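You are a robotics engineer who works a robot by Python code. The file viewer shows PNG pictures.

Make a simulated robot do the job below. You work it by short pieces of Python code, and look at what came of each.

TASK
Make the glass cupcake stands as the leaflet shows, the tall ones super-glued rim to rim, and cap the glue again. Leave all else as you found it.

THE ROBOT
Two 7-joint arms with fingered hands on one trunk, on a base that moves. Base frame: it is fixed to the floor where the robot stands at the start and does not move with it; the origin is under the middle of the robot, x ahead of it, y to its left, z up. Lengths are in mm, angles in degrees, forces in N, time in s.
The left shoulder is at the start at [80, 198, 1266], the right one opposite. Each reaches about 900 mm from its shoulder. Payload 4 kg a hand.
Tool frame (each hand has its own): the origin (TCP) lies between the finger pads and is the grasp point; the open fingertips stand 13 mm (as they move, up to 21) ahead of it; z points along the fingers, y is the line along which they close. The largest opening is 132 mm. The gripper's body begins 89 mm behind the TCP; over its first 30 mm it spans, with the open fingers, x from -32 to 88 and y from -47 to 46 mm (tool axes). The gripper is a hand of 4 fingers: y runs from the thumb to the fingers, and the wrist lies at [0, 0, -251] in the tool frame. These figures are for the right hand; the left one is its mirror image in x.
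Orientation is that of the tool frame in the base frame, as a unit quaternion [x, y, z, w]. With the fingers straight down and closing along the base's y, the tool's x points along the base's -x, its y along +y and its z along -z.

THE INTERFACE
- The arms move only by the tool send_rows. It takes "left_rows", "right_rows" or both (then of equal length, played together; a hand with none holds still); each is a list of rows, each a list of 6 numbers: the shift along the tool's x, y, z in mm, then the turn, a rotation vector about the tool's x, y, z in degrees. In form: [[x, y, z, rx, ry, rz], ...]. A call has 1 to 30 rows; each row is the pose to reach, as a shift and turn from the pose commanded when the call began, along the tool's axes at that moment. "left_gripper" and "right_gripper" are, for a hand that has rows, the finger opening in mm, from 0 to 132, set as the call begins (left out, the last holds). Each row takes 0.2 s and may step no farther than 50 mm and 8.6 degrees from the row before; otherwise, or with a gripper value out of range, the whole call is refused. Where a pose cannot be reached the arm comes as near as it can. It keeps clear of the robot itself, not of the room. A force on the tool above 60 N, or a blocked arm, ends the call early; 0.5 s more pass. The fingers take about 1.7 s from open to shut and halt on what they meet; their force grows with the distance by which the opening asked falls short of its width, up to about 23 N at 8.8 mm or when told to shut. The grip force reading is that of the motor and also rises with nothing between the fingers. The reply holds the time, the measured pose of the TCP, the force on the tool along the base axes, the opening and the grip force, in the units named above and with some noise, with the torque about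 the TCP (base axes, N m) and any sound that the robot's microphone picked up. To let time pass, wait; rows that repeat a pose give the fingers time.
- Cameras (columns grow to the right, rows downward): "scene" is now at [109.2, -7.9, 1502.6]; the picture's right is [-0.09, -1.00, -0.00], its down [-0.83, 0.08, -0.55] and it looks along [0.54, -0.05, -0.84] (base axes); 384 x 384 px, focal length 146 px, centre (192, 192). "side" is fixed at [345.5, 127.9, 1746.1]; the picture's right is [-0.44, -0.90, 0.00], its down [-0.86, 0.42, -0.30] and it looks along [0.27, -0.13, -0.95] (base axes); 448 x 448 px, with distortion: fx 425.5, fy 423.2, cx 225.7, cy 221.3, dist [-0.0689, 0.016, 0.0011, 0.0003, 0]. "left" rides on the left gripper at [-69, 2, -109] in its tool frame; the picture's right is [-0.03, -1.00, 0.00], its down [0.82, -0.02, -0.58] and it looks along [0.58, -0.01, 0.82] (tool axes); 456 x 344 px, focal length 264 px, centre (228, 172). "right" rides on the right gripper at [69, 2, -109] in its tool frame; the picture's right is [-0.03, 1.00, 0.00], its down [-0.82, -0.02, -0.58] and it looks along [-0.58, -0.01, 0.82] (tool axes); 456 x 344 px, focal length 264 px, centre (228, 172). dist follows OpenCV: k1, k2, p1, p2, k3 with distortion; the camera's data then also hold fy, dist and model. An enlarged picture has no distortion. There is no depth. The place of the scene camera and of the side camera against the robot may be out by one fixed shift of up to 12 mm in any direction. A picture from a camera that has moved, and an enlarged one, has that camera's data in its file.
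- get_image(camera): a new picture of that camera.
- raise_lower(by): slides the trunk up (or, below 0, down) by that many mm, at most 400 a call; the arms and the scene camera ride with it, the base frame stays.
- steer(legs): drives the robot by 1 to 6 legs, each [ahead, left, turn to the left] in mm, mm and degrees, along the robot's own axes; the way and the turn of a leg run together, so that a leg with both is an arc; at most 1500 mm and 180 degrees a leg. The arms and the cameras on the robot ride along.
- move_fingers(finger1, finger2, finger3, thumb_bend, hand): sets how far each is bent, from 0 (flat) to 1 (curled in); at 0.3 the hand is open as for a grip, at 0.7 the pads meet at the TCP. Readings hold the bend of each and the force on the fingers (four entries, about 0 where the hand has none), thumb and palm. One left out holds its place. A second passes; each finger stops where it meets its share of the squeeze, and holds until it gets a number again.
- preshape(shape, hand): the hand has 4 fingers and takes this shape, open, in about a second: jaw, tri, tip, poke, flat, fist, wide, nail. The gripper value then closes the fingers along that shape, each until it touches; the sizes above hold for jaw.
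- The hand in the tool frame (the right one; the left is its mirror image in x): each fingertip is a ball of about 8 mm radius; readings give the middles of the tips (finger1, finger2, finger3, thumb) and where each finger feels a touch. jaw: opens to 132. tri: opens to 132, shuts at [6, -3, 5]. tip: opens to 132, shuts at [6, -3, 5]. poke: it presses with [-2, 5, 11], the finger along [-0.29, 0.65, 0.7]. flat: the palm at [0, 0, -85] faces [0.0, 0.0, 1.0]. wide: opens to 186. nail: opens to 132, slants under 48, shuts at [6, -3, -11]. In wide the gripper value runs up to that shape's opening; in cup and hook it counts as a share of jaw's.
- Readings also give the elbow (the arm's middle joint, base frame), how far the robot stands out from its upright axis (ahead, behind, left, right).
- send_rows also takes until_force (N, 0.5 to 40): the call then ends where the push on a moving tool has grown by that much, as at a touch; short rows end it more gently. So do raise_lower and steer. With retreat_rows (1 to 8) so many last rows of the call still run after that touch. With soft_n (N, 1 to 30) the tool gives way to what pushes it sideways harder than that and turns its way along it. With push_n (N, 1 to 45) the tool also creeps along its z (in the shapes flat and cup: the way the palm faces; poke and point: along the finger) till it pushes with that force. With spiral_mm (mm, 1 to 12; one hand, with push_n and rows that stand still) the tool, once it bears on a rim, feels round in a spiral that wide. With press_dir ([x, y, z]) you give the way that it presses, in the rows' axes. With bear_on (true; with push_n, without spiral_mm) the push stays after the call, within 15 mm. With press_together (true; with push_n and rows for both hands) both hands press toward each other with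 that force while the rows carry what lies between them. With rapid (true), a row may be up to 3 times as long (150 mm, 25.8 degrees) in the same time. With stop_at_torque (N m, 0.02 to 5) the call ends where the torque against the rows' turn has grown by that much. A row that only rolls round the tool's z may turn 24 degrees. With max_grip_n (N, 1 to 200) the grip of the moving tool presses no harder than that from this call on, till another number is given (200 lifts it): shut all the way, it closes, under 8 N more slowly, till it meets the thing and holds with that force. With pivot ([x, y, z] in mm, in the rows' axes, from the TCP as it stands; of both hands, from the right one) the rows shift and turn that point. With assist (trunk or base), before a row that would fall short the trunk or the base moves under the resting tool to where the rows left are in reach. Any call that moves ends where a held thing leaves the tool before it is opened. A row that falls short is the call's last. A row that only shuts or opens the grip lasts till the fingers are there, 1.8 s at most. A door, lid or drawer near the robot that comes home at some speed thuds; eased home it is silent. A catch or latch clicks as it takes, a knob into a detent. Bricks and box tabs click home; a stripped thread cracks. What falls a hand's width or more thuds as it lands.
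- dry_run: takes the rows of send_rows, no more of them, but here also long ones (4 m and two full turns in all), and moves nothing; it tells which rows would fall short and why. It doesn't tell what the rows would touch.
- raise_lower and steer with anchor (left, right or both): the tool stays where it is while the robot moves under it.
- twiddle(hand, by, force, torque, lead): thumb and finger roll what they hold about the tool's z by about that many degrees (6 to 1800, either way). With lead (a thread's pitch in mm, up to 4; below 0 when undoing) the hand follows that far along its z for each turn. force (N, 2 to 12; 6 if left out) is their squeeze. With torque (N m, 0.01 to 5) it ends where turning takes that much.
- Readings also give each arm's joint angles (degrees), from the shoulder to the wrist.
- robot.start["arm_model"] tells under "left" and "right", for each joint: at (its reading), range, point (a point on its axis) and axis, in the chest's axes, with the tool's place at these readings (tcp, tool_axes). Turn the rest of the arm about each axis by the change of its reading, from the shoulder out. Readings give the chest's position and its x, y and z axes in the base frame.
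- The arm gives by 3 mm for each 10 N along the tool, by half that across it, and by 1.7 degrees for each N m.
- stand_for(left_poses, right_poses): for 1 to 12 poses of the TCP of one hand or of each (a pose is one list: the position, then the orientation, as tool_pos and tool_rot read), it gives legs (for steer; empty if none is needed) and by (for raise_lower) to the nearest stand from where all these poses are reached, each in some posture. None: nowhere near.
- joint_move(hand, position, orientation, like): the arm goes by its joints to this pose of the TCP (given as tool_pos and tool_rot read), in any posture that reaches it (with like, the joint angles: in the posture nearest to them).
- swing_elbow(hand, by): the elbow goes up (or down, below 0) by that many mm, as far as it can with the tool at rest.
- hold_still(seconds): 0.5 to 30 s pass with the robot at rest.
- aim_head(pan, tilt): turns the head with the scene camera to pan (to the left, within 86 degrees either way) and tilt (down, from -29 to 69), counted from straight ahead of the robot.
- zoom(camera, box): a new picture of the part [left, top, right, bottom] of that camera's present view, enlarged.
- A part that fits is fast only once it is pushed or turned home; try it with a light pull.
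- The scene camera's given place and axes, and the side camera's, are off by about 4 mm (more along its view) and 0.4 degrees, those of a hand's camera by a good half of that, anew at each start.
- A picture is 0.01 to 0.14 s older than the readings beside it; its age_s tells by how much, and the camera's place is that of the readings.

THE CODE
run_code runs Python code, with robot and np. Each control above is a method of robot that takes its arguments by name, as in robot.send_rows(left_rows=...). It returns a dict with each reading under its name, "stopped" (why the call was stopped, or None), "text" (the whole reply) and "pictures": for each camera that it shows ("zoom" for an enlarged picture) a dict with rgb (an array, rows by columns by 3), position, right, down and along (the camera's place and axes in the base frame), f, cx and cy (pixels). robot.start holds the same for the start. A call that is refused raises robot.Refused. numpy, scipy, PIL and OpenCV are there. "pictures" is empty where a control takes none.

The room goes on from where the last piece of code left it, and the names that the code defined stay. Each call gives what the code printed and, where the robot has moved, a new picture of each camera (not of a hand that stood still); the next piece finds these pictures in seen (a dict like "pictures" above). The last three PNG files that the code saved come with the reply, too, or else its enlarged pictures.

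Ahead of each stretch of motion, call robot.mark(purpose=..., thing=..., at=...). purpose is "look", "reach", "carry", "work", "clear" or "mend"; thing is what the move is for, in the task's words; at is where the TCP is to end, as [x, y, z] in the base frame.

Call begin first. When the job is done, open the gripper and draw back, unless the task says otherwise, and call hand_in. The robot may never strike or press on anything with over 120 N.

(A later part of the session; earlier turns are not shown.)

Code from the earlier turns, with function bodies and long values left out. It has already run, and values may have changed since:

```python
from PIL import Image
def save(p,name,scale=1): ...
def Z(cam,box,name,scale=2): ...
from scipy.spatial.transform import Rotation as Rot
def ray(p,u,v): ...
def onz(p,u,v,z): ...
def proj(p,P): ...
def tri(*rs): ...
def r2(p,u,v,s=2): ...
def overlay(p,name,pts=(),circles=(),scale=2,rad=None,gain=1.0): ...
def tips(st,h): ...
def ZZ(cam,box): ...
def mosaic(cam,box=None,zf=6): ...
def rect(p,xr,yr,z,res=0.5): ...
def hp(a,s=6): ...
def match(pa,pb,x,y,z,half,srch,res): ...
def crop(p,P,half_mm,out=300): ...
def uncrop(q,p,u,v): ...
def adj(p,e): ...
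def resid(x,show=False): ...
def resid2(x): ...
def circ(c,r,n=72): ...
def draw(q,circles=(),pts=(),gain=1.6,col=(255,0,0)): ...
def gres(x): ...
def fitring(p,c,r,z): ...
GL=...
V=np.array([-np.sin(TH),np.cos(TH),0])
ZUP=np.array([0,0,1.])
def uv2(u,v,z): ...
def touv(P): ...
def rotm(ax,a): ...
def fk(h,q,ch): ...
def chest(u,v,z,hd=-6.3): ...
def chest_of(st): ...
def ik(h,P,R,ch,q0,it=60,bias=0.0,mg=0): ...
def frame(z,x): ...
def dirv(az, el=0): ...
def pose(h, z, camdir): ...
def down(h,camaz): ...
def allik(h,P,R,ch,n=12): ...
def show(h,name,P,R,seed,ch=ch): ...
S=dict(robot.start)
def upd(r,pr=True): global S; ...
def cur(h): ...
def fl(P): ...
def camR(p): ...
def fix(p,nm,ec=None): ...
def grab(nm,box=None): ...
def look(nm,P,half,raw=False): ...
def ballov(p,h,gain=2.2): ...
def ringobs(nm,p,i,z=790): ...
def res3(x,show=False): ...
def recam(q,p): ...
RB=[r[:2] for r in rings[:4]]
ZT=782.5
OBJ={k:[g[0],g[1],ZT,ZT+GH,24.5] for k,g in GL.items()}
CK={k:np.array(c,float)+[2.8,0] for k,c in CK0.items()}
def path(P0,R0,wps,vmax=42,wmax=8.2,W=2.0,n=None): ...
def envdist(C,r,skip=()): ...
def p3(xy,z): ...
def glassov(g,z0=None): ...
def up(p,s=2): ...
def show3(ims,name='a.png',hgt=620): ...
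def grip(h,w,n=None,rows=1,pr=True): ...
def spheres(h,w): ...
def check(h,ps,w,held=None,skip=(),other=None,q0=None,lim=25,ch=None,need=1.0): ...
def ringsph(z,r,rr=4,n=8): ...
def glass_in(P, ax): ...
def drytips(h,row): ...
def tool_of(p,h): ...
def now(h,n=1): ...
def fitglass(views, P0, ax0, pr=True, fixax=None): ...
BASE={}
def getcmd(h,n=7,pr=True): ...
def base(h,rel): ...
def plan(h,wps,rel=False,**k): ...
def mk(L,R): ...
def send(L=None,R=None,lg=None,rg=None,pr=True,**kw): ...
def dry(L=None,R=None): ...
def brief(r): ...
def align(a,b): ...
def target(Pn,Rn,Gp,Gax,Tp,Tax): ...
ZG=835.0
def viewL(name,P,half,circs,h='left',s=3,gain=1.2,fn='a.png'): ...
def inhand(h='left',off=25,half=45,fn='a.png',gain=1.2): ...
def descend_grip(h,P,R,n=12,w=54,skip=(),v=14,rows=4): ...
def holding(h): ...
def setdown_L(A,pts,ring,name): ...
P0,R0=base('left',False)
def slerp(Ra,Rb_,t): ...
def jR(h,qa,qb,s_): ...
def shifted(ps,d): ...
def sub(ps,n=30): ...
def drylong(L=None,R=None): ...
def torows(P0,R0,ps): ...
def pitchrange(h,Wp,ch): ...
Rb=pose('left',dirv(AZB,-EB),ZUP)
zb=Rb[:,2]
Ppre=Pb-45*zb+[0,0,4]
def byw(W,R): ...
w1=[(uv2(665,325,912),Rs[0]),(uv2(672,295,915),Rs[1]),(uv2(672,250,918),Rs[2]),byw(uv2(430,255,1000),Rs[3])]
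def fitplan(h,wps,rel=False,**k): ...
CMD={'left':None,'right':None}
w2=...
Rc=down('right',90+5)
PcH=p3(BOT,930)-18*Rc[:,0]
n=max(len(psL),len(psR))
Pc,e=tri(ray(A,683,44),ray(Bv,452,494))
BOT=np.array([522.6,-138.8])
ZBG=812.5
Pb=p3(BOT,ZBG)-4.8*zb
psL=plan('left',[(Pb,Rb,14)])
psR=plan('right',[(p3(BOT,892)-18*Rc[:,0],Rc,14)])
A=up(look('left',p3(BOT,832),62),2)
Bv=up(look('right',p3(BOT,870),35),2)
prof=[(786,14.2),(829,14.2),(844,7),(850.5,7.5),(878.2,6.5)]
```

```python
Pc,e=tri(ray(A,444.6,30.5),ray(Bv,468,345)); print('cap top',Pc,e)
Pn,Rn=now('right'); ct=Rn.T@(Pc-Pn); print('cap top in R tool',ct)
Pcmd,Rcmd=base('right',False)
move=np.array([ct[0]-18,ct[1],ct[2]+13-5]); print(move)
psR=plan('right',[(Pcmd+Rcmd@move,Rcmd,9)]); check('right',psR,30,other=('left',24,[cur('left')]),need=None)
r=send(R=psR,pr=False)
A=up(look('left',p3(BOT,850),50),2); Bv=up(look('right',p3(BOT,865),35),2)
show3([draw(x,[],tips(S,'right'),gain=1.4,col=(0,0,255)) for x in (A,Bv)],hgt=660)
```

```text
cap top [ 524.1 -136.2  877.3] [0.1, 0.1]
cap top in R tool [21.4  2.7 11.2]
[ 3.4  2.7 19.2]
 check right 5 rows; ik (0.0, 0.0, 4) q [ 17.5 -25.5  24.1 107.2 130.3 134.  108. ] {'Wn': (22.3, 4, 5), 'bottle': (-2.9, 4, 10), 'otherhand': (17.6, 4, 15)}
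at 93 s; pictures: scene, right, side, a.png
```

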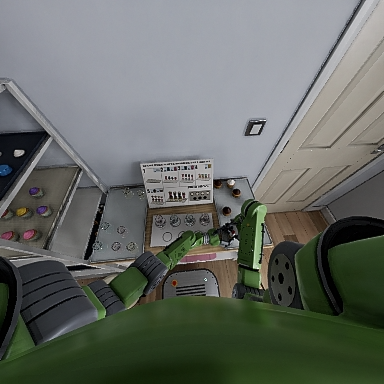

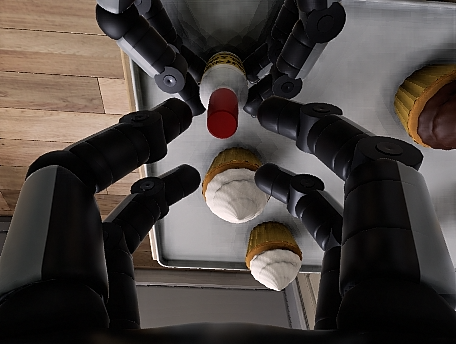

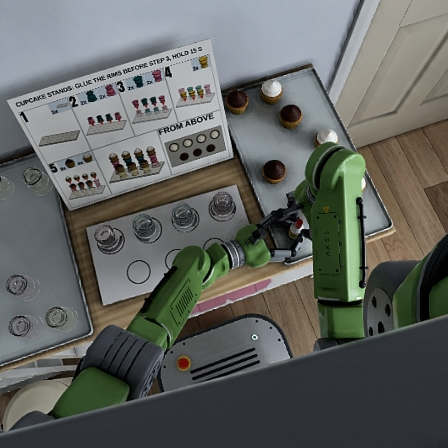

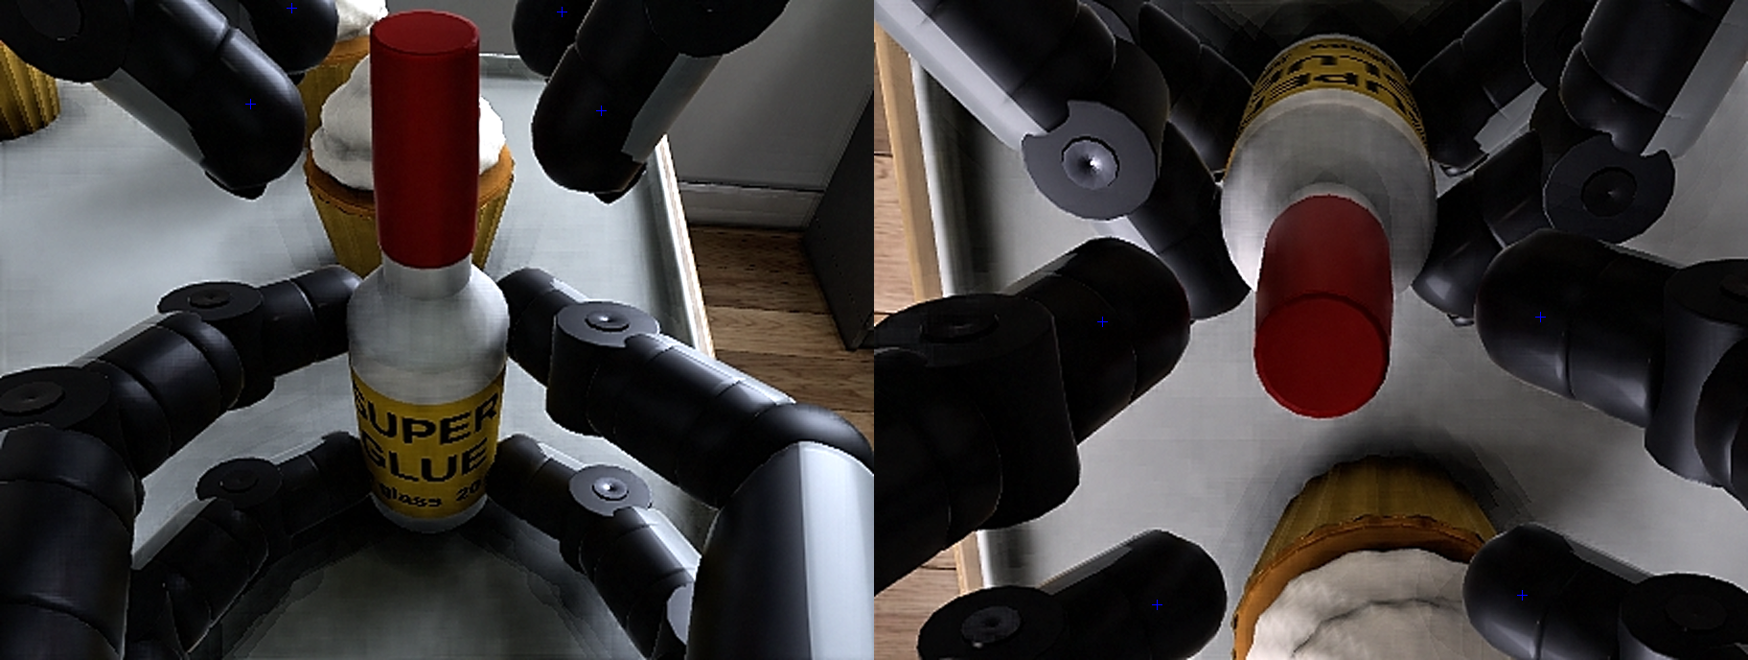

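```python
r=grip('right',0,15,rows=4)
Bv=up(look('right',p3(BOT,865),35),2); A=up(look('left',p3(BOT,850),50),2)
show3([draw(x,[],gain=1.4) for x in (A,Bv)],hgt=600)
print(S['right_bend'])
```

```text
t 95.6 stopped None | chest z 1396.3
  l [ 523.1 -135.3  812.4] z [0.082, -0.962, -0.259] F [0.4, 0.2, 0.8] w 23.7 gf 12.3 q [-44, -5, 37, 17, 127, -52, -31]
  r [ 523.8 -154.3  872.8] z [-0.002, 0.004, -1.0] F [-0.2, -0.8, -0.1] w 6.5 gf 14.4 q [18, -26, 25, 107, 130, 134, 107]
   left_mean force [0.12, -0.24, 0.6]
   left_touch [[-17.1, 13.1, 3.3], [18.7, 14.9, 5.1], [19.1, -14.4, 5.7], [-18.0, -13.3, 1.9]]
   right_mean force [-0.1, -0.03, 0.01]
   right_touch [[19.1, 5.9, 4.5], None, None, [18.4, -6.9, 4.5]]
   tips [[17.8, 10.0, 5.1], [-18.0, 5.3, 3.8], [-17.9, -5.5, 4.4], [17.6, -12.3, 3.9]] ff [12.9, 0.0, 0.0, 0.1, 13.1, 0.0]
[0.69, 0.71, 0.71, 0.66]
at 96 s; pictures: scene, right, side, a.png
```

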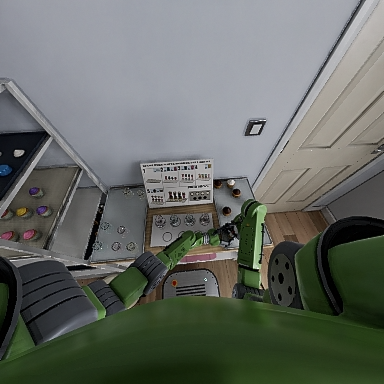

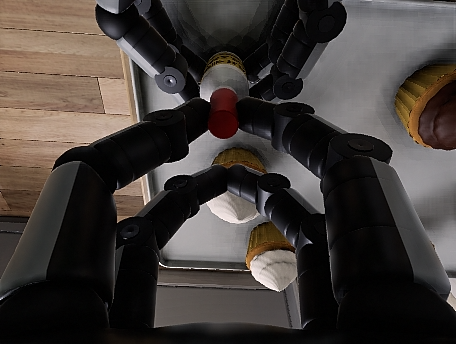

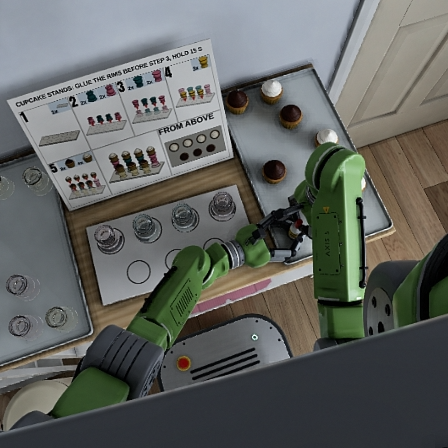

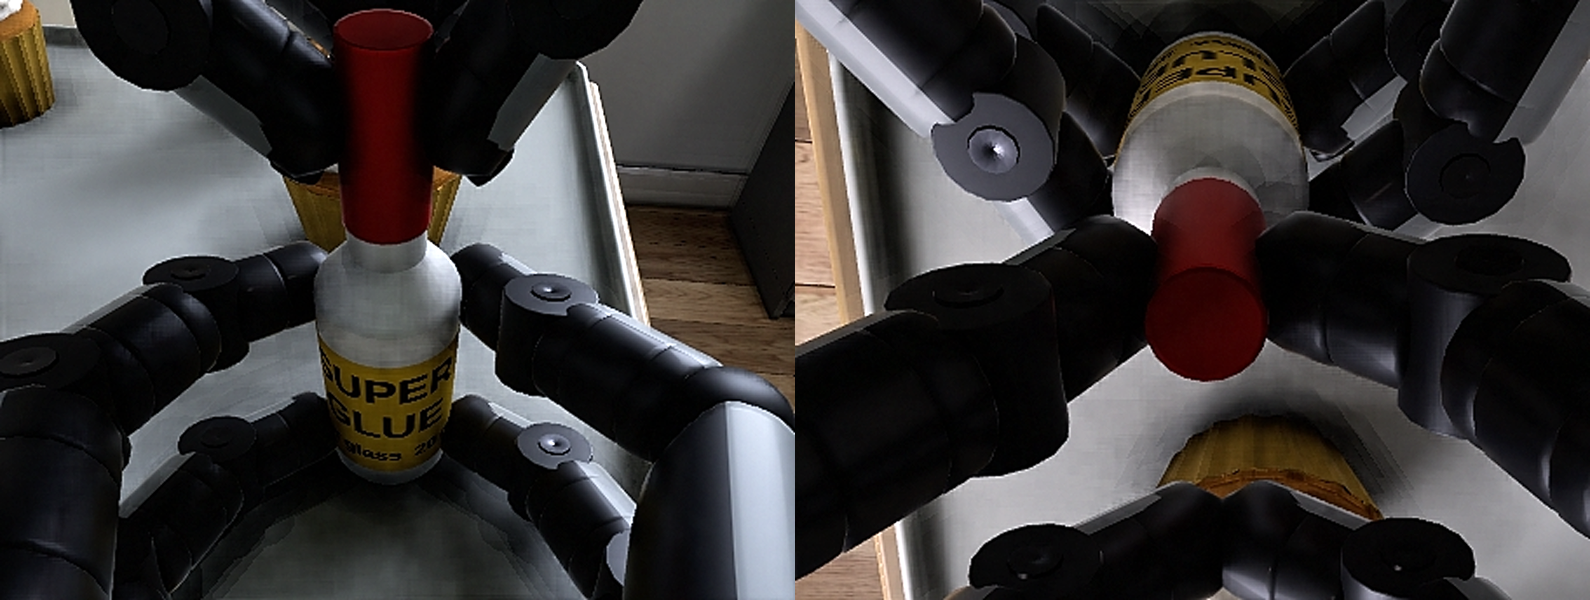

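```python
robot.mark(purpose='work',thing='glue cap',at=fl(cur('right')[0]+[0,0,40]))
CAPON=CMD['right']; CAPON_meas=cur('right')
Pcmd,Rcmd=base('right',False); axb=np.array([0.01,0.03,1.])
psR=plan('right',[(Pcmd+12*axb,Rcmd,2.5),(Pcmd+40*axb,Rcmd,5)],W=1)
r=send(R=psR,until_force=15); print(S['right_fingertips'],S['right_finger forces'])
Bv=up(look('right',p3(BOT,865),35),2); A=up(look('left',p3(BOT,850),50),2)
show3([draw(x,[],gain=1.4) for x in (A,Bv)],hgt=600)
```

```text
t 98.3 stopped None | chest z 1396.3
  l [ 522.9 -135.2  812.3] z [0.081, -0.963, -0.258] F [0.3, -1.1, 1.7] w 23.7 gf 12.1 q [-44, -5, 37, 17, 127, -52, -31]
  r [ 525.6 -152.7  911.7] z [-0.0, 0.003, -1.0] F [0.6, 0.3, -0.1] w 6.5 gf 15.6 q [18, -29, 33, 108, 122, 146, 99]
   left_touch [[-17.9, 12.6, 3.2], [17.3, 13.6, 5.5], [18.2, -14.0, 6.0], [-18.0, -13.3, 2.3]]
   right_touch [[19.0, 5.6, 5.1], None, None, [17.6, -6.6, 4.7]]
   heard pop
[[17.8, 10.0, 5.1], [-18.0, 5.3, 3.8], [-17.9, -5.5, 4.4], [18.2, -12.7, 4.6]] [13.3, 0.1, 0.1, 0.1, 13.4, 0.0]
at 98 s; pictures: scene, right, side, a.png
```

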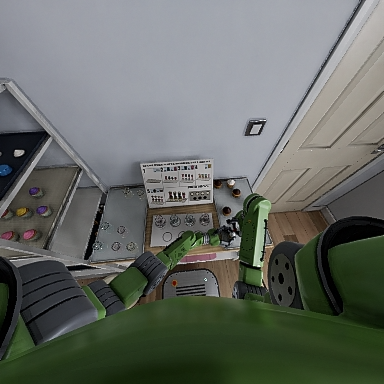

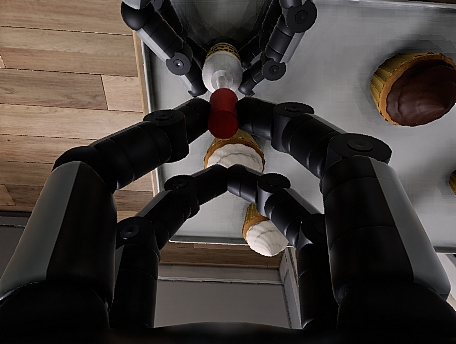

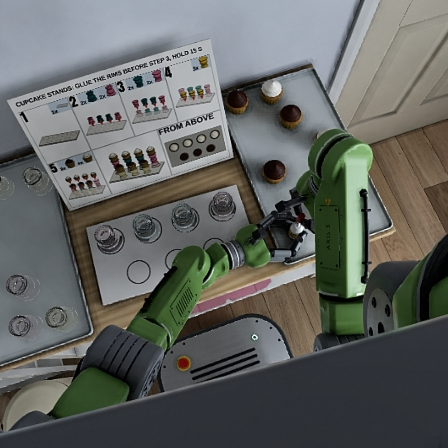

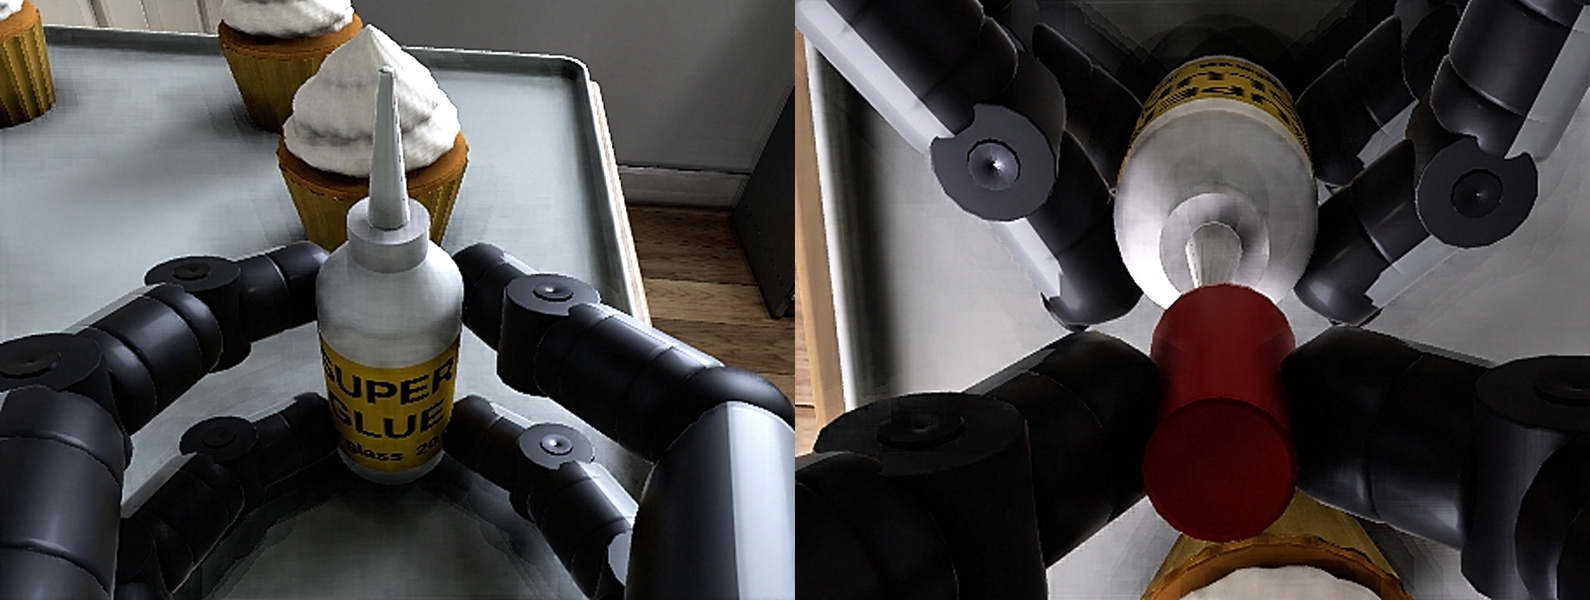

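```python
# nozzle tip in the left tool frame, from the left and the side camera
NZpic=A
o,d=ray(A,387*688/600,69*688/600); axis0=p3(BOT,783.); axis1=Pc
Pz,e=tri((o,d),(axis0,(axis1-axis0)/np.linalg.norm(axis1-axis0))); Pn,Rn=now('left'); NZ=Rn.T@(Pz-Pn); print('nozzle',Pz,e,'in tool',NZ)
CAPXY=uv2(512,-232,0)[:2]
HELD_C=np.array([(18,0,z,7.5) for z in(-1,6,12.3)])
PcapT=p3(CAPXY,ZT+20)-18*Rc[:,0]
Pcmd,Rcmd=base('right',False)
psR=fitplan('right',[(PcapT*[1,1,0]+[0,0,905],Rc,25),(PcapT+[0,0,10],Rc,22)])
P0,R0=base('left',False); Rd=down('left',-90)
psL=fitplan('left',[(P0-40*zb+[0,0,4],Rb,16),(uv2(545,60,880),pose('left',dirv(-88,-20),ZUP),35),(uv2(590,330,940),pose('left',dirv(-90,-55),ZUP),46),(p3(GL['Pm'],905),Rd,46),(p3(GL['Pm'],868),Rd,16)])
check('left',psL,52,other=('right',8,psR)); check('right',psR,8,HELD_C,skip=('bottle',)); ok='every row' in dry(L=psL,R=psR)
check('right',[(PcapT,Rc)],26,need=None)
```

```text
nozzle [ 524.  -136.4  872.3] [0.1, 0.1] in tool [-58.2   0.3 -13.6]
   right cmd [ 525.7 -152.5  912.2] meas-cmd [-0.1 -0.2 -0.5] rot [0.16, -0.04, 0.21]
 check left 21 rows; ik (0.0, 0.0, 20) q [  25.9  -23.    59.4   58.8   39.2 -116.9   13.1] {'table': (5.3, 0, 10), 'board': (13.8, 0, 18), 'lips': (4.0, 1, 16), 'Pm': (16.6, 20, 15), 'bottle': (10.5, 0, 5)}
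 check right 13 rows; ik (0.0, 0.0, 12) q [ 46.1 -13.3  20.2  88.5 140.5 117.4  89.6] {'table': (10.2, 12, 29), 'lips': (24.4, 12, 10), 'Wn': (24.8, 12, 17), 'Wr': (3.2, 12, 7)}
 dry: every row is in reach
 check right 1 rows; ik (0.0, 0.0, 0) q [ 46.1 -10.9  15.5  89.7 141.5 115.7  90.6] {'table': (7.0, 0, 0), 'lips': (12.1, 0, 10), 'Wn': (23.8, 0, 17), 'Wr': (-2.6, 0, 7)}
at 98 s; pictures: scene, side
```

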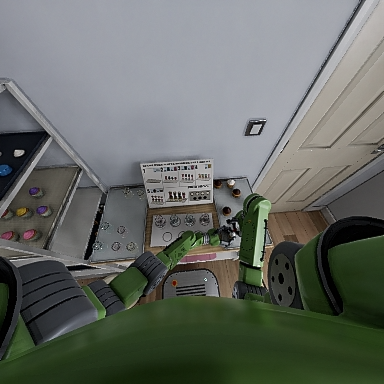

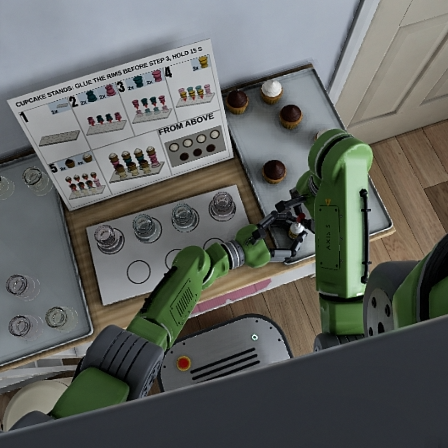

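```python
def addcake(k,xy,z0):
    OBJ[k]=[xy[0],xy[1],z0,z0+42,29]; OBJ[k+'_t']=[xy[0],xy[1],z0+42,z0+56,20]; OBJ[k+'_p']=[xy[0],xy[1],z0+56,z0+68,9]
def delcake(k):
    for s_ in('','_t','_p'): OBJ.pop(k+s_,None)
for k,c in CK.items(): addcake(k,c,ZT)
OBJ['bottle']=[*BOT,ZT,842,14.5]; OBJ['nozzle']=[*BOT,842,873,7]
CAPXY=uv2(508,-229,0)[:2]; PcapT=p3(CAPXY,ZT+20)-18*Rc[:,0]
check('right',[(PcapT,Rc)],26)
robot.mark(purpose='clear',thing='glue bottle',at=fl(P0-40*zb))
r=grip('left',52,pr=False)
robot.mark(purpose='carry',thing='glue cap to the tray',at=fl(PcapT))
psR=fitplan('right',[(PcapT*[1,1,0]+[0,0,905],Rc,25),(PcapT+[0,0,10],Rc,22)])
psL=fitplan('left',[(P0-40*zb+[0,0,4],Rb,16),(uv2(545,60,880),pose('left',dirv(-88,-20),ZUP),35),(uv2(590,330,940),pose('left',dirv(-90,-55),ZUP),46),(p3(GL['Pm'],905),Rd,46),(p3(GL['Pm'],868),Rd,16)])
check('right',psR,8,HELD_C,skip=('bottle','nozzle'))
r=send(L=psL,R=psR)
A=viewL('',p3(GL['Pm'],825),50,glassov(GL['Pm']),s=2)
Bv=up(look('right',PcapT+18*Rc[:,0],35),2); b=crop(look('scene',p3(BOT,830),50),p3(BOT,830),60,688)
show3([draw(Bv,gain=1.4),draw(b,[circ((*BOT,z),r_,30) for z,r_ in[(786,14.2),(829,14.2),(872,1.5)]],gain=1.3,col=(0,0,255))],'b.png')
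```

```text
check right 1 rows; ik (0.0, 0.0, 0) q [ 46.2 -11.8  15.6  90.5 141.4 115.7  90.4] {'table': (7.0, 0, 0), 'lips': (8.3, 0, 10), 'Wn': (23.1, 0, 16), 'Wr': (13.4, 0, 6), 'Wr_t': (11.6, 0, 7), 'Wr_p': (20.4, 0, 7)}
   tips [[-18.2, 33.9, 4.6], [18.5, 34.1, 5.4], [18.2, -32.7, 4.8], [-19.1, -32.5, 4.6]] ff [0.1, 0.0, 0.1, 0.0, 0.0, 0.0]
 check right 13 rows; ik (0.0, 0.0, 12) q [ 46.2 -14.1  20.2  89.4 140.5 117.5  89.5] {'table': (10.2, 12, 29), 'lips': (21.0, 12, 10), 'Wr': (20.3, 12, 6), 'Wr_t': (19.8, 12, 7), 'Wr_p': (24.5, 12, 7)}
t 103.1 stopped stopped in row 12 (left hand): the arm was blocked (arm near the robot's body); the commanded pose is now the measured one | chest z 1395.9
  l [583.1 129.9 909.7] z [0.02, -0.8, -0.6] F [-0.1, 0.2, -0.7] w 52.2 gf 0.1 q [3, -54, 88, 39, 84, -98, 16]
  r [ 477.9 -301.7  856.9] z [-0.005, 0.007, -1.0] F [0.3, -0.5, -0.3] w 6.5 gf 15.5 q [47, -17, 27, 93, 133, 130, 82]
   right_touch [[18.7, 5.4, 5.9], None, None, [17.2, -6.4, 4.8]]
   stopped in row 12 (left hand) the arm was blocked (arm near the robot's body); the commanded pose is now the measured one
at 103 s; pictures: scene, right, left, side, a.png, b.png
```

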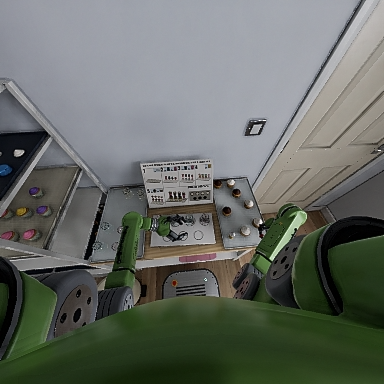

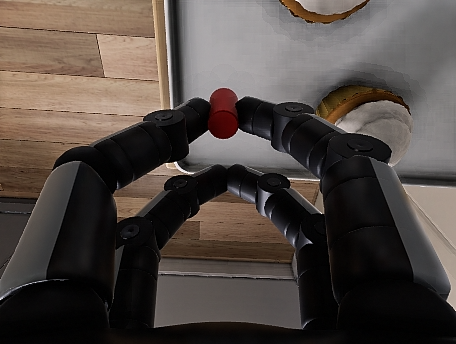

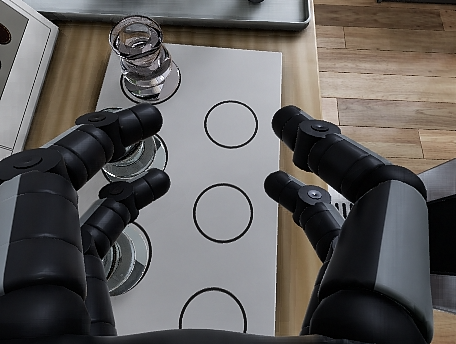

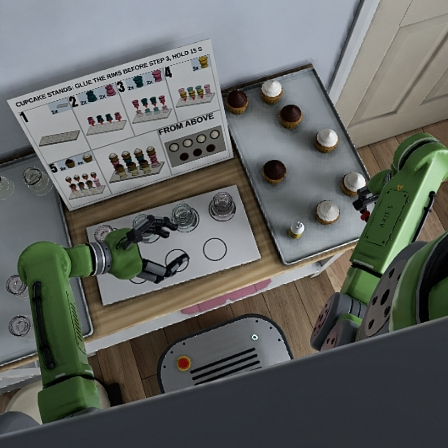

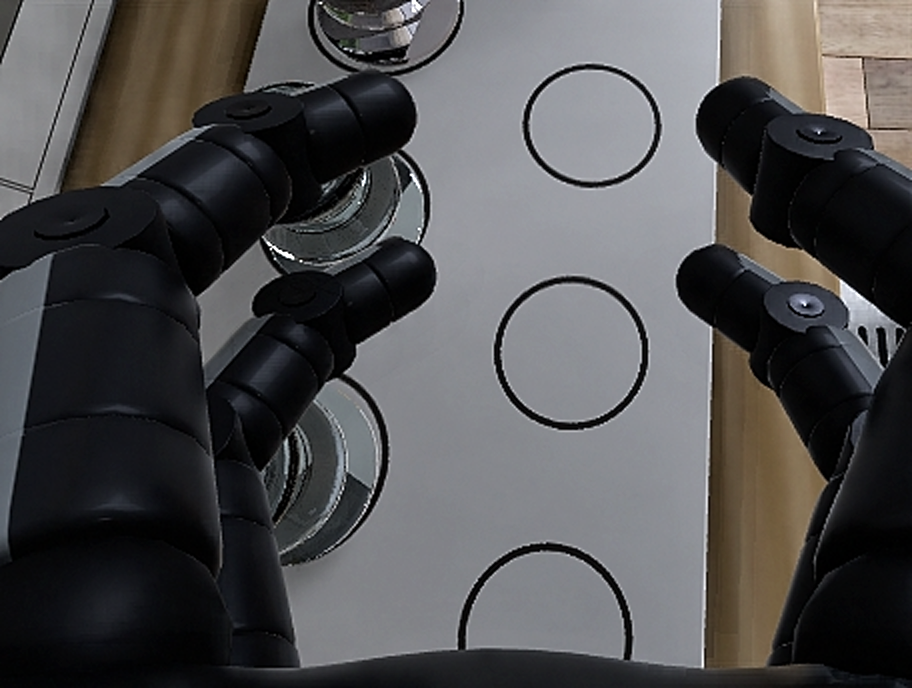

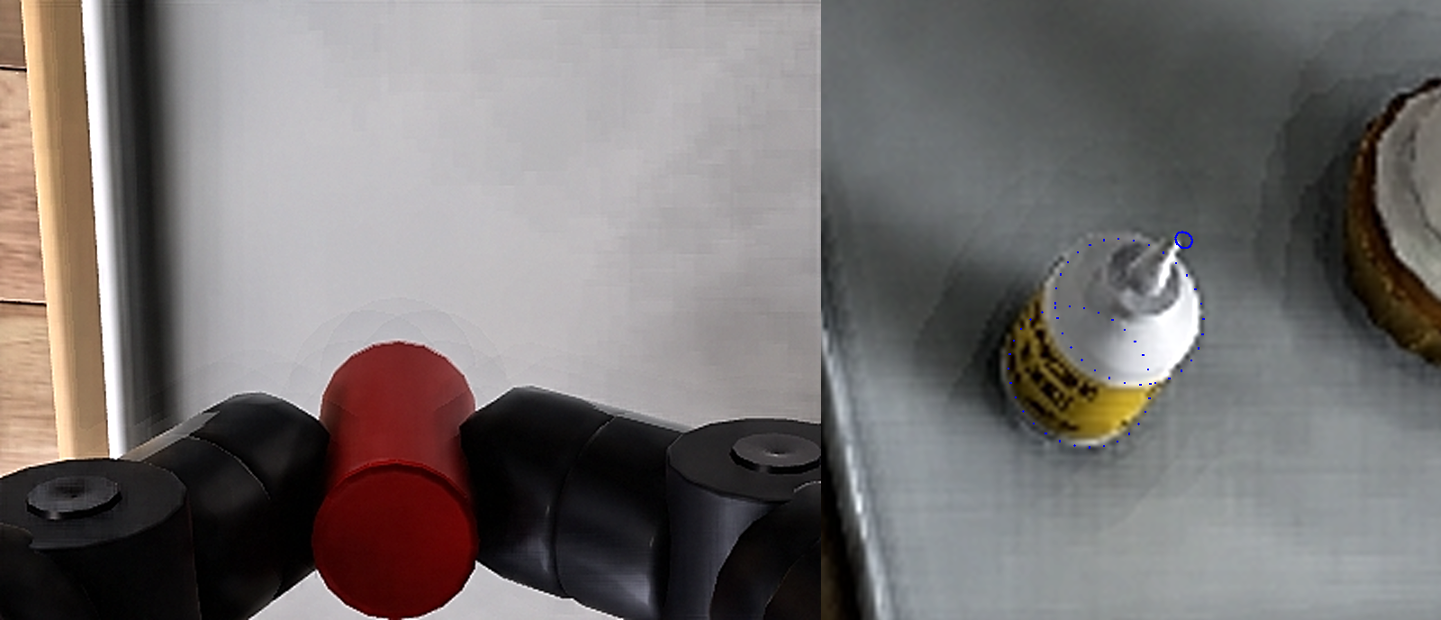

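```python
CMD={'left':None,'right':None}
psR=plan('right',[(PcapT+[0,0,8],Rc,18)]); r=send(R=psR,pr=False)
psR=plan('right',[(PcapT-[0,0,6],Rc,2)],W=1); r=send(R=psR,until_force=2.0)
def jpreview(h,P,R,like,w,held=None,other=None,skip=(),need=5):
    q0=np.array(S[h+'_joint angles']); ch=chest_of(S)
    q1,e,a=ik(h,P,R,ch,like,100,mg=1); print(' target q',q1,round(e,1),round(a,1))
    ps=[fk(h,q0+(q1-q0)*s_,ch)[:2] for s_ in np.linspace(0,1,21)]
    A_=ps[0][0]; d=(P-A_)/np.linalg.norm(P-A_); print(' dev',max(np.linalg.norm(np.cross(p-A_,d)) for p,_ in ps).round(),'zmin',min(p[2] for p,_ in ps).round())
    check(h,ps,w,held,other=other,skip=skip,need=need); return q1
q1=jpreview('left',p3(GL['Pm'],905),Rd,[25,-10,25,88,45,-125,15],52)
Bv=up(look('right',PcapT+18*Rc[:,0],35),2); Image.fromarray(draw(Bv,gain=1.3)).save('a.png')
```

```text
right cmd [ 479.  -301.6  857.8] meas-cmd [-1.1 -0.1 -0.9] rot [0.09, 0.12, 0.06]
t 106.2 stopped stopped in row 5 (right hand): the force on the tool changed by as much as was asked; the commanded pose now lies on the row's line, as far along as the tool got | chest z 1395.9
  l [583.8 129.5 910. ] z [0.019, -0.801, -0.599] F [-0.2, -0.2, -0.5] w 52.2 gf 0.0 q [3, -54, 88, 39, 84, -98, 16]
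  r [ 478.8 -302.3  806.7] z [0.001, 0.002, -1.0] F [-0.1, 0.4, 0.4] w 6.6 gf 15.0 q [47, -14, 20, 89, 141, 116, 90]
   right_touch [[18.6, 6.1, 5.1], None, None, [18.4, -6.7, 5.2]]
   stopped in row 5 (right hand) the force on the tool changed by as much as was asked; the commanded pose now lies on the row's line, as far along as the tool got
 target q [  25.9   -9.8   32.7   86.3   54.4 -140.6   28.3] 0.0 0.0
 dev 41.0 zmin 876.0
 check left 21 rows; ik (0.0, 0.0, 20) q [  25.9  -26.8   68.5   57.2   42.5 -122.7   16.3] {'B1': (18.0, 5, 15), 'B0': (5.0, 10, 15)}
at 106 s; pictures: scene, right, side, a.png
```

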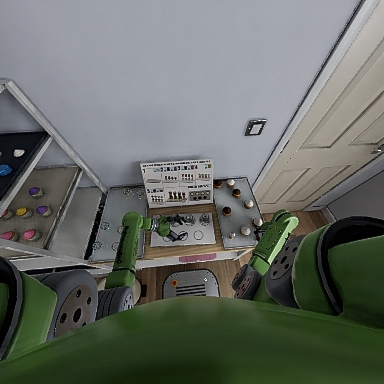

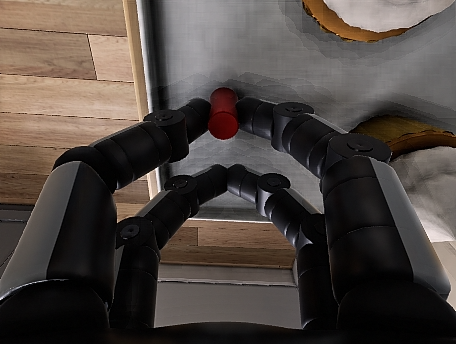

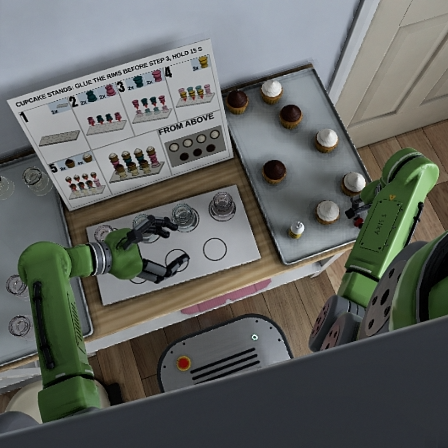

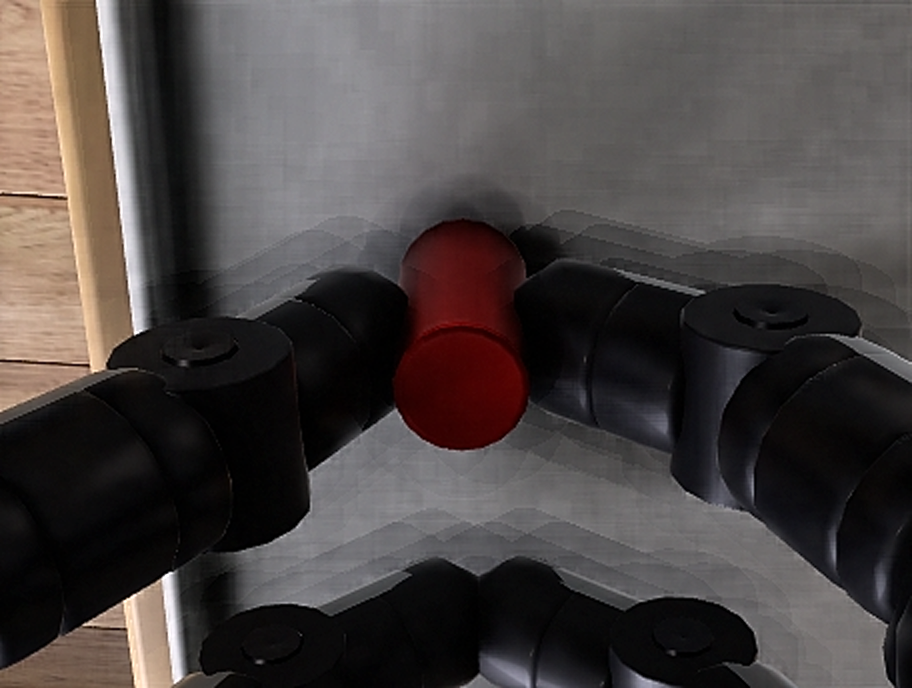

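```python
CAPDOWN=getcmd('right'); 
robot.mark(purpose='clear',thing='glue cap',at=fl(PcapT+[0,0,60]))
r=grip('right',26,pr=False)
OBJ['cap']=[*CAPXY,ZT,ZT+29,7.5]
def jmove(h,P,R,like):
    r=upd(robot.joint_move(hand=h,position=fl(P),orientation=[float(x) for x in Rot.from_matrix(R).as_quat()],like=[float(x) for x in like])); CMD[h]=None; return r
robot.mark(purpose='reach',thing='upper pink glass',at=fl(p3(GL['Pm'],ZG)))
q1=jpreview('left',p3(GL['Pm'],940),Rd,[25,-15,30,90,45,-125,15],52,need=15)
r=jmove('left',p3(GL['Pm'],940),Rd,q1)
Bv=up(look('right',PcapT+18*Rc[:,0],35),2); Image.fromarray(draw(Bv,[circ((*CAPXY,783.5),7.5,20),circ((*CAPXY,811.5),6.5,20)],gain=1.3,col=(0,0,255))).save('a.png')
# right hand: way to the hand-over
HO=uv2(620,181,1020); RHL=pose('left',-V,ZUP); RHR=pose('right',V,ZUP)
PHL=HO+22.5*V; PHR=HO-22.5*V
chS=chest_of(S)
qho=show('right','HO',PHR-45*V,RHR,[14,-20,24,87,138,-131,44],chS)
print(pitchrange('right',uv2(560,-130,1030),chS))
```

```text
right cmd [ 479.4 -301.4  805. ] meas-cmd [-0.6 -0.9  1.7] rot [0.06, -0.08, 0.17]
   tips [[17.8, 18.9, 5.0], [-17.5, 20.7, 5.0], [-17.7, -19.8, 4.8], [18.2, -22.5, 4.5]] ff [0.0, 0.0, 0.1, 0.0, 0.0, 0.0]
 target q [  25.9  -13.8   43.7   83.    60.7 -148.6   34.6] 0.0 0.0
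 dev 36.0 zmin 898.0
 check left 21 rows; ik (0.0, 0.0, 20) q [  25.9  -28.    72.8   58.9   47.3 -130.5   21.3] {}
Traceback (most recent call last):
  File "code64", line 10, in <module>
    r=jmove('left',p3(GL['Pm'],940),Rd,q1)
  File "code64", line 7, in jmove
    r=upd(robot.joint_move(hand=h,position=fl(P),orientation=[float(x) for x in Rot.from_matrix(R).as_quat()],like=[float(x) for x in like])); CMD[h]=None; return r
          ~~~~~~~~~~~~~~~~^^^^^^^^^^^^^^^^^^^^^^^^^^^^^^^^^^^^^^^^^^^^^^^^^^^^^^^^^^^^^^^^^^^^^^^^^^^^^^^^^^^^^^^^^^^^^^^^^^^^^^^^^^^^^^^^^^
Refused: it found no way there; nothing moved
at 107 s; pictures: scene, right, side
```

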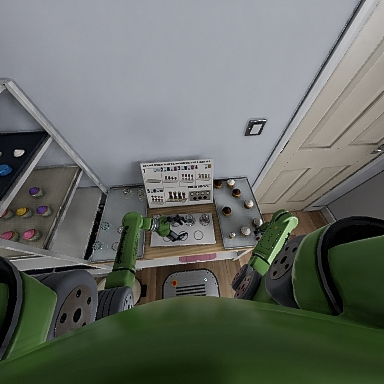

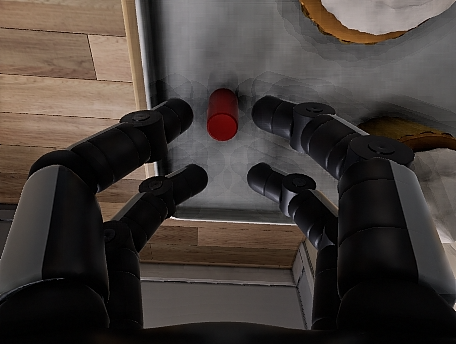

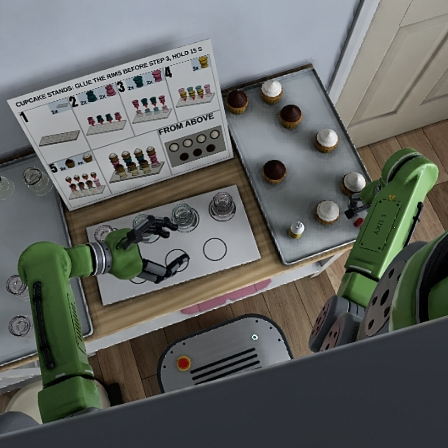

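```python
def jmove(h,P,R,like):
    r=upd(robot.joint_move(hand=h,position=fl(P),orientation=[float(x) for x in Rot.from_matrix(R).as_quat()],like=[float(x) for x in like])); CMD[h]=None; return r
print(S['left_elbow'])
robot.mark(purpose='mend',thing='left elbow, too near the body',at=fl(cur('left')[0]))
r=upd(robot.swing_elbow(hand='left',by=-70)); CMD['left']=None; print(S['left_elbow'])
HO=uv2(620,181,1020); RHL=pose('left',-V,ZUP); RHR=pose('right',V,ZUP)
PHL=HO+22.5*V; PHR=HO-22.5*V
chS=chest_of(S)
qho=show('right','HO',PHR-45*V,RHR,[14,-20,24,87,138,-131,44],chS)
print(pitchrange('right',uv2(560,-130,1030),chS))
```

```text
[317.2, 346.9, 1177.3]
t 108.5 stopped None | chest z 1392.6
  l [583.8 129.6 909.9] z [0.019, -0.801, -0.599] F [0.2, -0.3, 0.4] w 52.2 gf 0.1 q [3, -47, 70, 60, 86, -105, 26]
  r [ 479.2 -301.9  806.5] z [0.002, -0.001, -1.0] F [-0.5, 0.1, 0.3] w 26.5 gf 0.0 q [46, -18, 28, 84, 142, 115, 91]
[301.9, 344.7, 1135.6]
r HO [  20.4   -8.3   22.2   73.   144.7 -142.5   52.6] err 0.0 0.0 elbow [ 335.9  -33.3 1072.2] wrist [ 620.1 -137.8 1019.9]
[(-26, 23, 2), (-15, 23, 2), (-4, 23, 2), (7, 23, 2), (18, 23, 0), (29, 23, -2), (40, 23, -4), (51, 23, -7), (62, 23, -11), (73, 23, -15), (84, 23, -20), (95, 23, -26)]
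at 108 s; pictures: scene, side
```

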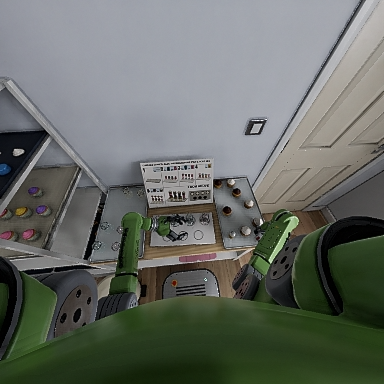

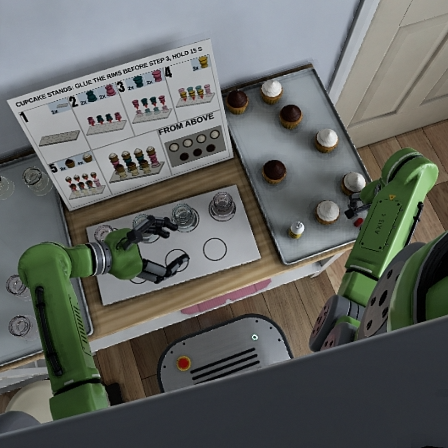

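```python
qa=np.array(S['right_joint angles']); PR0,RR0=base('right',False)
def rollR(h,zdir,roll): return pose(h,zdir,ZUP)@rotm(ZUP,np.radians(roll))
for roll in (-60,-30,0,30,60):
    show('right','out roll %d'%roll,*byw(uv2(545,-150,1050),rollR('right',dirv(-58,-14),roll)),[25,-20,20,90,105,32,40],chS)
```

```text
r out roll -60 [ 27.8 -34.4  51.   70.2 102.   37.  -86.3] err 0.0 0.0 elbow [ 276.6   -9.8 1103.5] wrist [ 544.8 -149.8 1050.1]
r out roll -30 [ 27.8 -31.1  43.9  75.9 104.6  37.9 -59.9] err 0.0 0.0 elbow [ 275.1   -9.  1093.1] wrist [ 544.8 -149.8 1050. ]
r out roll 0 [ 27.8 -27.8  37.2  80.9 106.7  38.7 -32.9] err 0.0 0.0 elbow [ 274.1   -8.5 1084.4] wrist [ 544.8 -149.8 1050. ]
r out roll 30 [ 27.7 -24.8  31.1  85.3 108.2  39.4  -5.2] err 0.0 0.0 elbow [ 273.5   -8.2 1077.3] wrist [ 544.8 -149.7 1050. ]
r out roll 60 [ 27.7 -22.   25.6  89.1 109.4  40.   23. ] err 0.0 0.0 elbow [ 273.1   -8.  1071.7] wrist [ 544.9 -149.7 1050. ]
at 108 s; pictures: none, as the robot has not moved
```

```python
Pout,Rout=byw(uv2(545,-150,1050),rollR('right',dirv(-58,-14),85))
qo=ik('right',Pout,Rout,chS,[27,-22,25,89,109,40,45],100)[0]; print(qo)
qa1=ik('right',PR0+[0,0,60],RR0,chS,qa,100)[0]
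J=[fk('right',qa1+(qo-qa1)*s_,chS) for s_ in(.25,.5,.75,1)]
wR1=[(PR0+[0,0,55],RR0,18)]+[(j[0]+[0,0,dz],j[1]) for j,dz in zip(J,(35,25,10,0))]
wR2=[byw(uv2(570,-135,1040),rollR('right',dirv(-25,-9),72)),byw(uv2(590,-130,1030),rollR('right',dirv(20,-8),45)),byw(uv2(610,-135,1022),rollR('right',dirv(60,-4),18)),(PHR-45*V,RHR)]
psR1=fitplan('right',wR1); psR2=path(Pout,Rout,wR2); print(len(psR1),len(psR2))
q=check('right',psR1,26,need=None); q=check('right',psR2,62,q0=q,need=None)
psL=fitplan('left',[(uv2(612,400,935),pose('left',dirv(-90,-68),ZUP),40),(p3(GL['Pm'],905),Rd,40),(p3(GL['Pm'],868),Rd,16)])
check('left',psL,52,need=None)
dry(L=psL,R=psR1)
t=dry(R=sub(psR1,10)+sub(psR2,14)+sub(path(PHR-45*V,RHR,[(p3(RB[3],960),down('right',90))]),6))
```

```text
[ 27.7 -21.7  24.9  89.6 109.5  40.1  47.8]
22 24
 check right 22 rows; ik (0.0, 0.0, 21) q [ 27.7 -20.3  22.2  91.3 110.   40.4  47.1] {'table': (13.9, 0, 0), 'lips': (12.0, 0, 10), 'Wn': (23.1, 0, 16), 'Wr': (13.4, 0, 6), 'Wr_t': (15.2, 0, 7), 'Wr_p': (20.7, 0, 7), 'cap': (4.5, 0, 10)}
 check right 24 rows; ik (0.0, 0.0, 23) q [  20.4  -22.3   58.4   40.9  140.3 -141.5   41.4] {}
   left cmd [583.1 129.  909.5] meas-cmd [0.7 0.6 0.4] rot [0.02, 0.09, 0.06]
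 check left 14 rows; ik (0.0, 0.0, 13) q [  25.8  -21.8   56.1   62.5   40.7 -119.6   14.7] {'Pm': (16.6, 13, 15)}
 dry: every row is in reach
 dry: every row is in reach
at 108 s; pictures: scene, side
```

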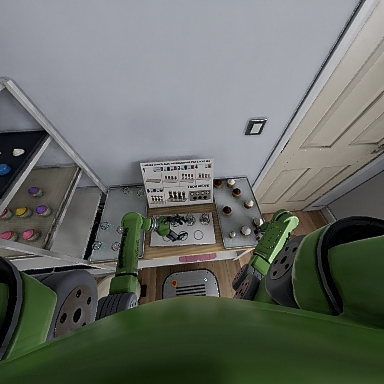

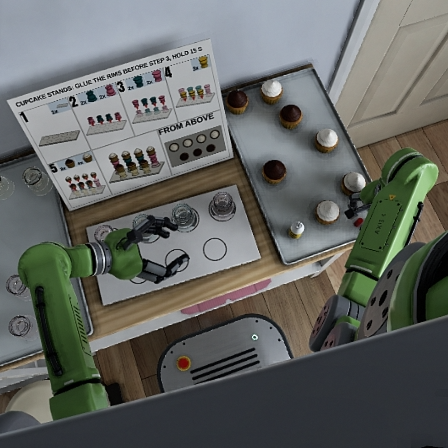

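```python
robot.mark(purpose='reach',thing='upper pink glass',at=fl(p3(GL['Pm'],ZG)))
r=send(L=psL,R=psR1)
A=viewL('',p3(GL['Pm'],825),50,glassov(GL['Pm']),s=2); print(now('left')[0],GL['Pm'])
```

```text
t 110.0 stopped stopped in row 4 (left hand): the arm was blocked (arm near the robot's body); the commanded pose is now the measured one | chest z 1389.2
  l [589.8 155.2 913.4] z [0.023, -0.759, -0.651] F [-0.4, -0.2, 0.1] w 52.2 gf 0.0 q [6, -43, 62, 70, 87, -114, 33]
  r [ 478.6 -301.1  818.5] z [0.001, 0.002, -1.0] F [-0.1, -1.1, -0.4] w 26.5 gf 0.1 q [46, -22, 36, 81, 141, 117, 89]
   stopped in row 4 (left hand) the arm was blocked (arm near the robot's body); the commanded pose is now the measured one
[592.1 154.3 913.9] [674.3 470.1]
at 110 s; pictures: scene, right, left, side, a.png
```

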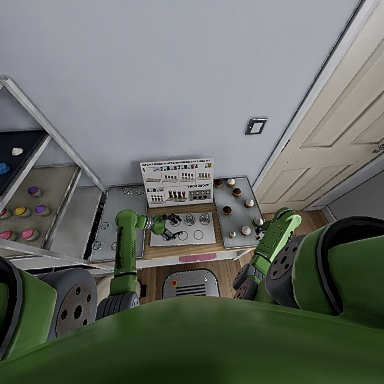

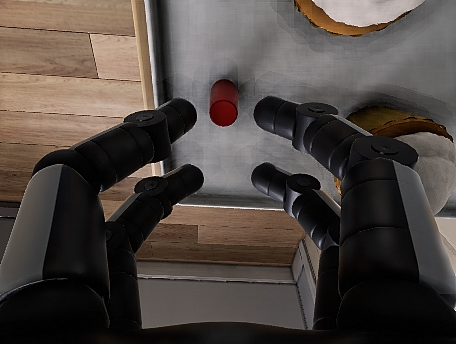

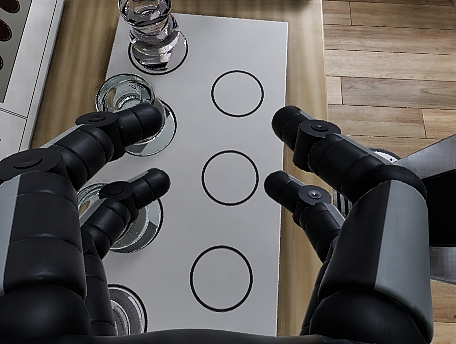

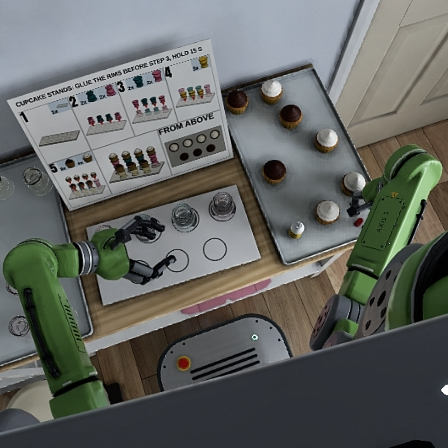

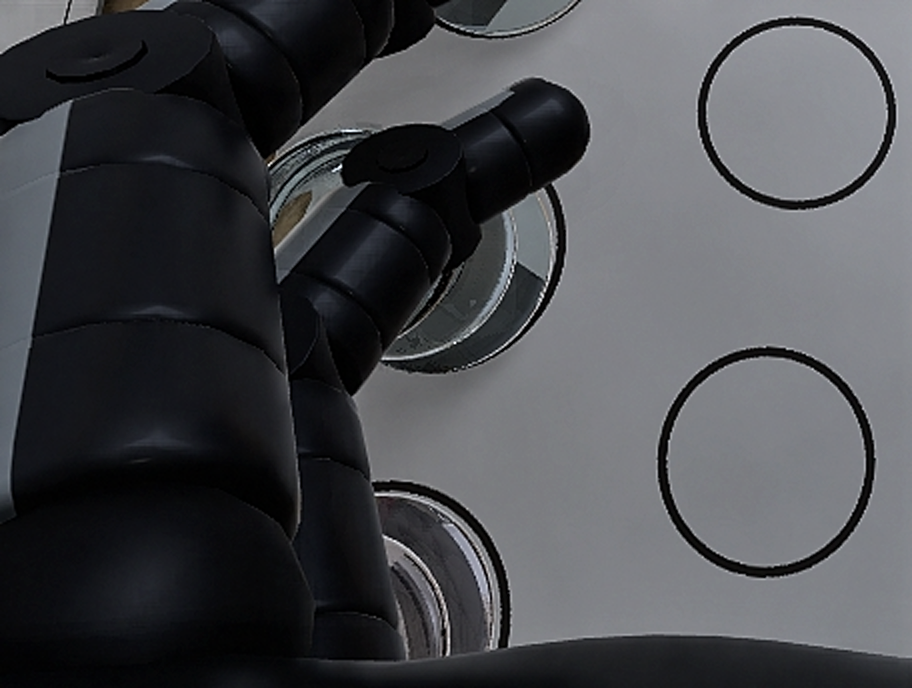

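```python
CMD={'left':None,'right':None}
PR0,RR0=base('right',False)
robot.mark(purpose='clear',thing='glue cap',at=fl(PR0+[0,0,40]))
psR=plan('right',[(PR0+[0,0,40],RR0,14)]); r=send(R=psR)
robot.mark(purpose='mend',thing='more room between the body and the table',at=fl(cur('left')[0]))
if not r['stopped']:
    r=upd(robot.steer(legs=[[-80,0,0]],anchor='both')); print(touv(chest_of(S)[0]))
    if not r['stopped']:
        r=upd(robot.raise_lower(by=-55,anchor='both')); print(touv(chest_of(S)[0]))
CMD={'left':None,'right':None}
```

```text
right cmd [ 479.4 -301.2  818.3] meas-cmd [-0.8  0.1  0.2] rot [0.17, 0.03, -0.05]
t 111.4 stopped None | chest z 1389.2
  l [589.6 155.1 913.3] z [0.02, -0.76, -0.65] F [-1.0, 0.4, 0.4] w 52.2 gf 0.1 q [6, -43, 62, 70, 87, -114, 33]
  r [ 478.2 -301.5  859.9] z [0.004, -0.001, -1.0] F [-0.4, -0.6, 1.2] w 26.5 gf 0.0 q [47, -25, 42, 84, 136, 126, 84]
t 113.8 stopped None | chest z 1389.6
  l [590.2 154.7 912.9] z [0.021, -0.76, -0.65] F [-0.7, -0.1, -0.5] w 52.2 gf 0.1 q [5, -24, 58, 56, 86, -112, 34]
  r [ 480.  -301.2  858.2] z [0.0, 0.0, -1.0] F [0.0, -0.1, 0.2] w 26.5 gf 0.0 q [38, -12, 38, 74, 136, 125, 93]
[ 129.3  179.7 1389.6]
t 115.9 stopped None | chest z 1347.7
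  l [591.2 155.7 914.2] z [0.02, -0.76, -0.65] F [-1.0, -0.5, 0.2] w 52.2 gf 0.1 q [5, -26, 61, 62, 90, -119, 43]
  r [ 480.  -301.   858.4] z [0.001, 0.002, -1.0] F [-1.1, -0.2, 0.7] w 26.5 gf 0.2 q [38, -12, 40, 79, 128, 137, 86]
[ 128.9  181.1 1347.7]
at 116 s; pictures: scene, right, side
```

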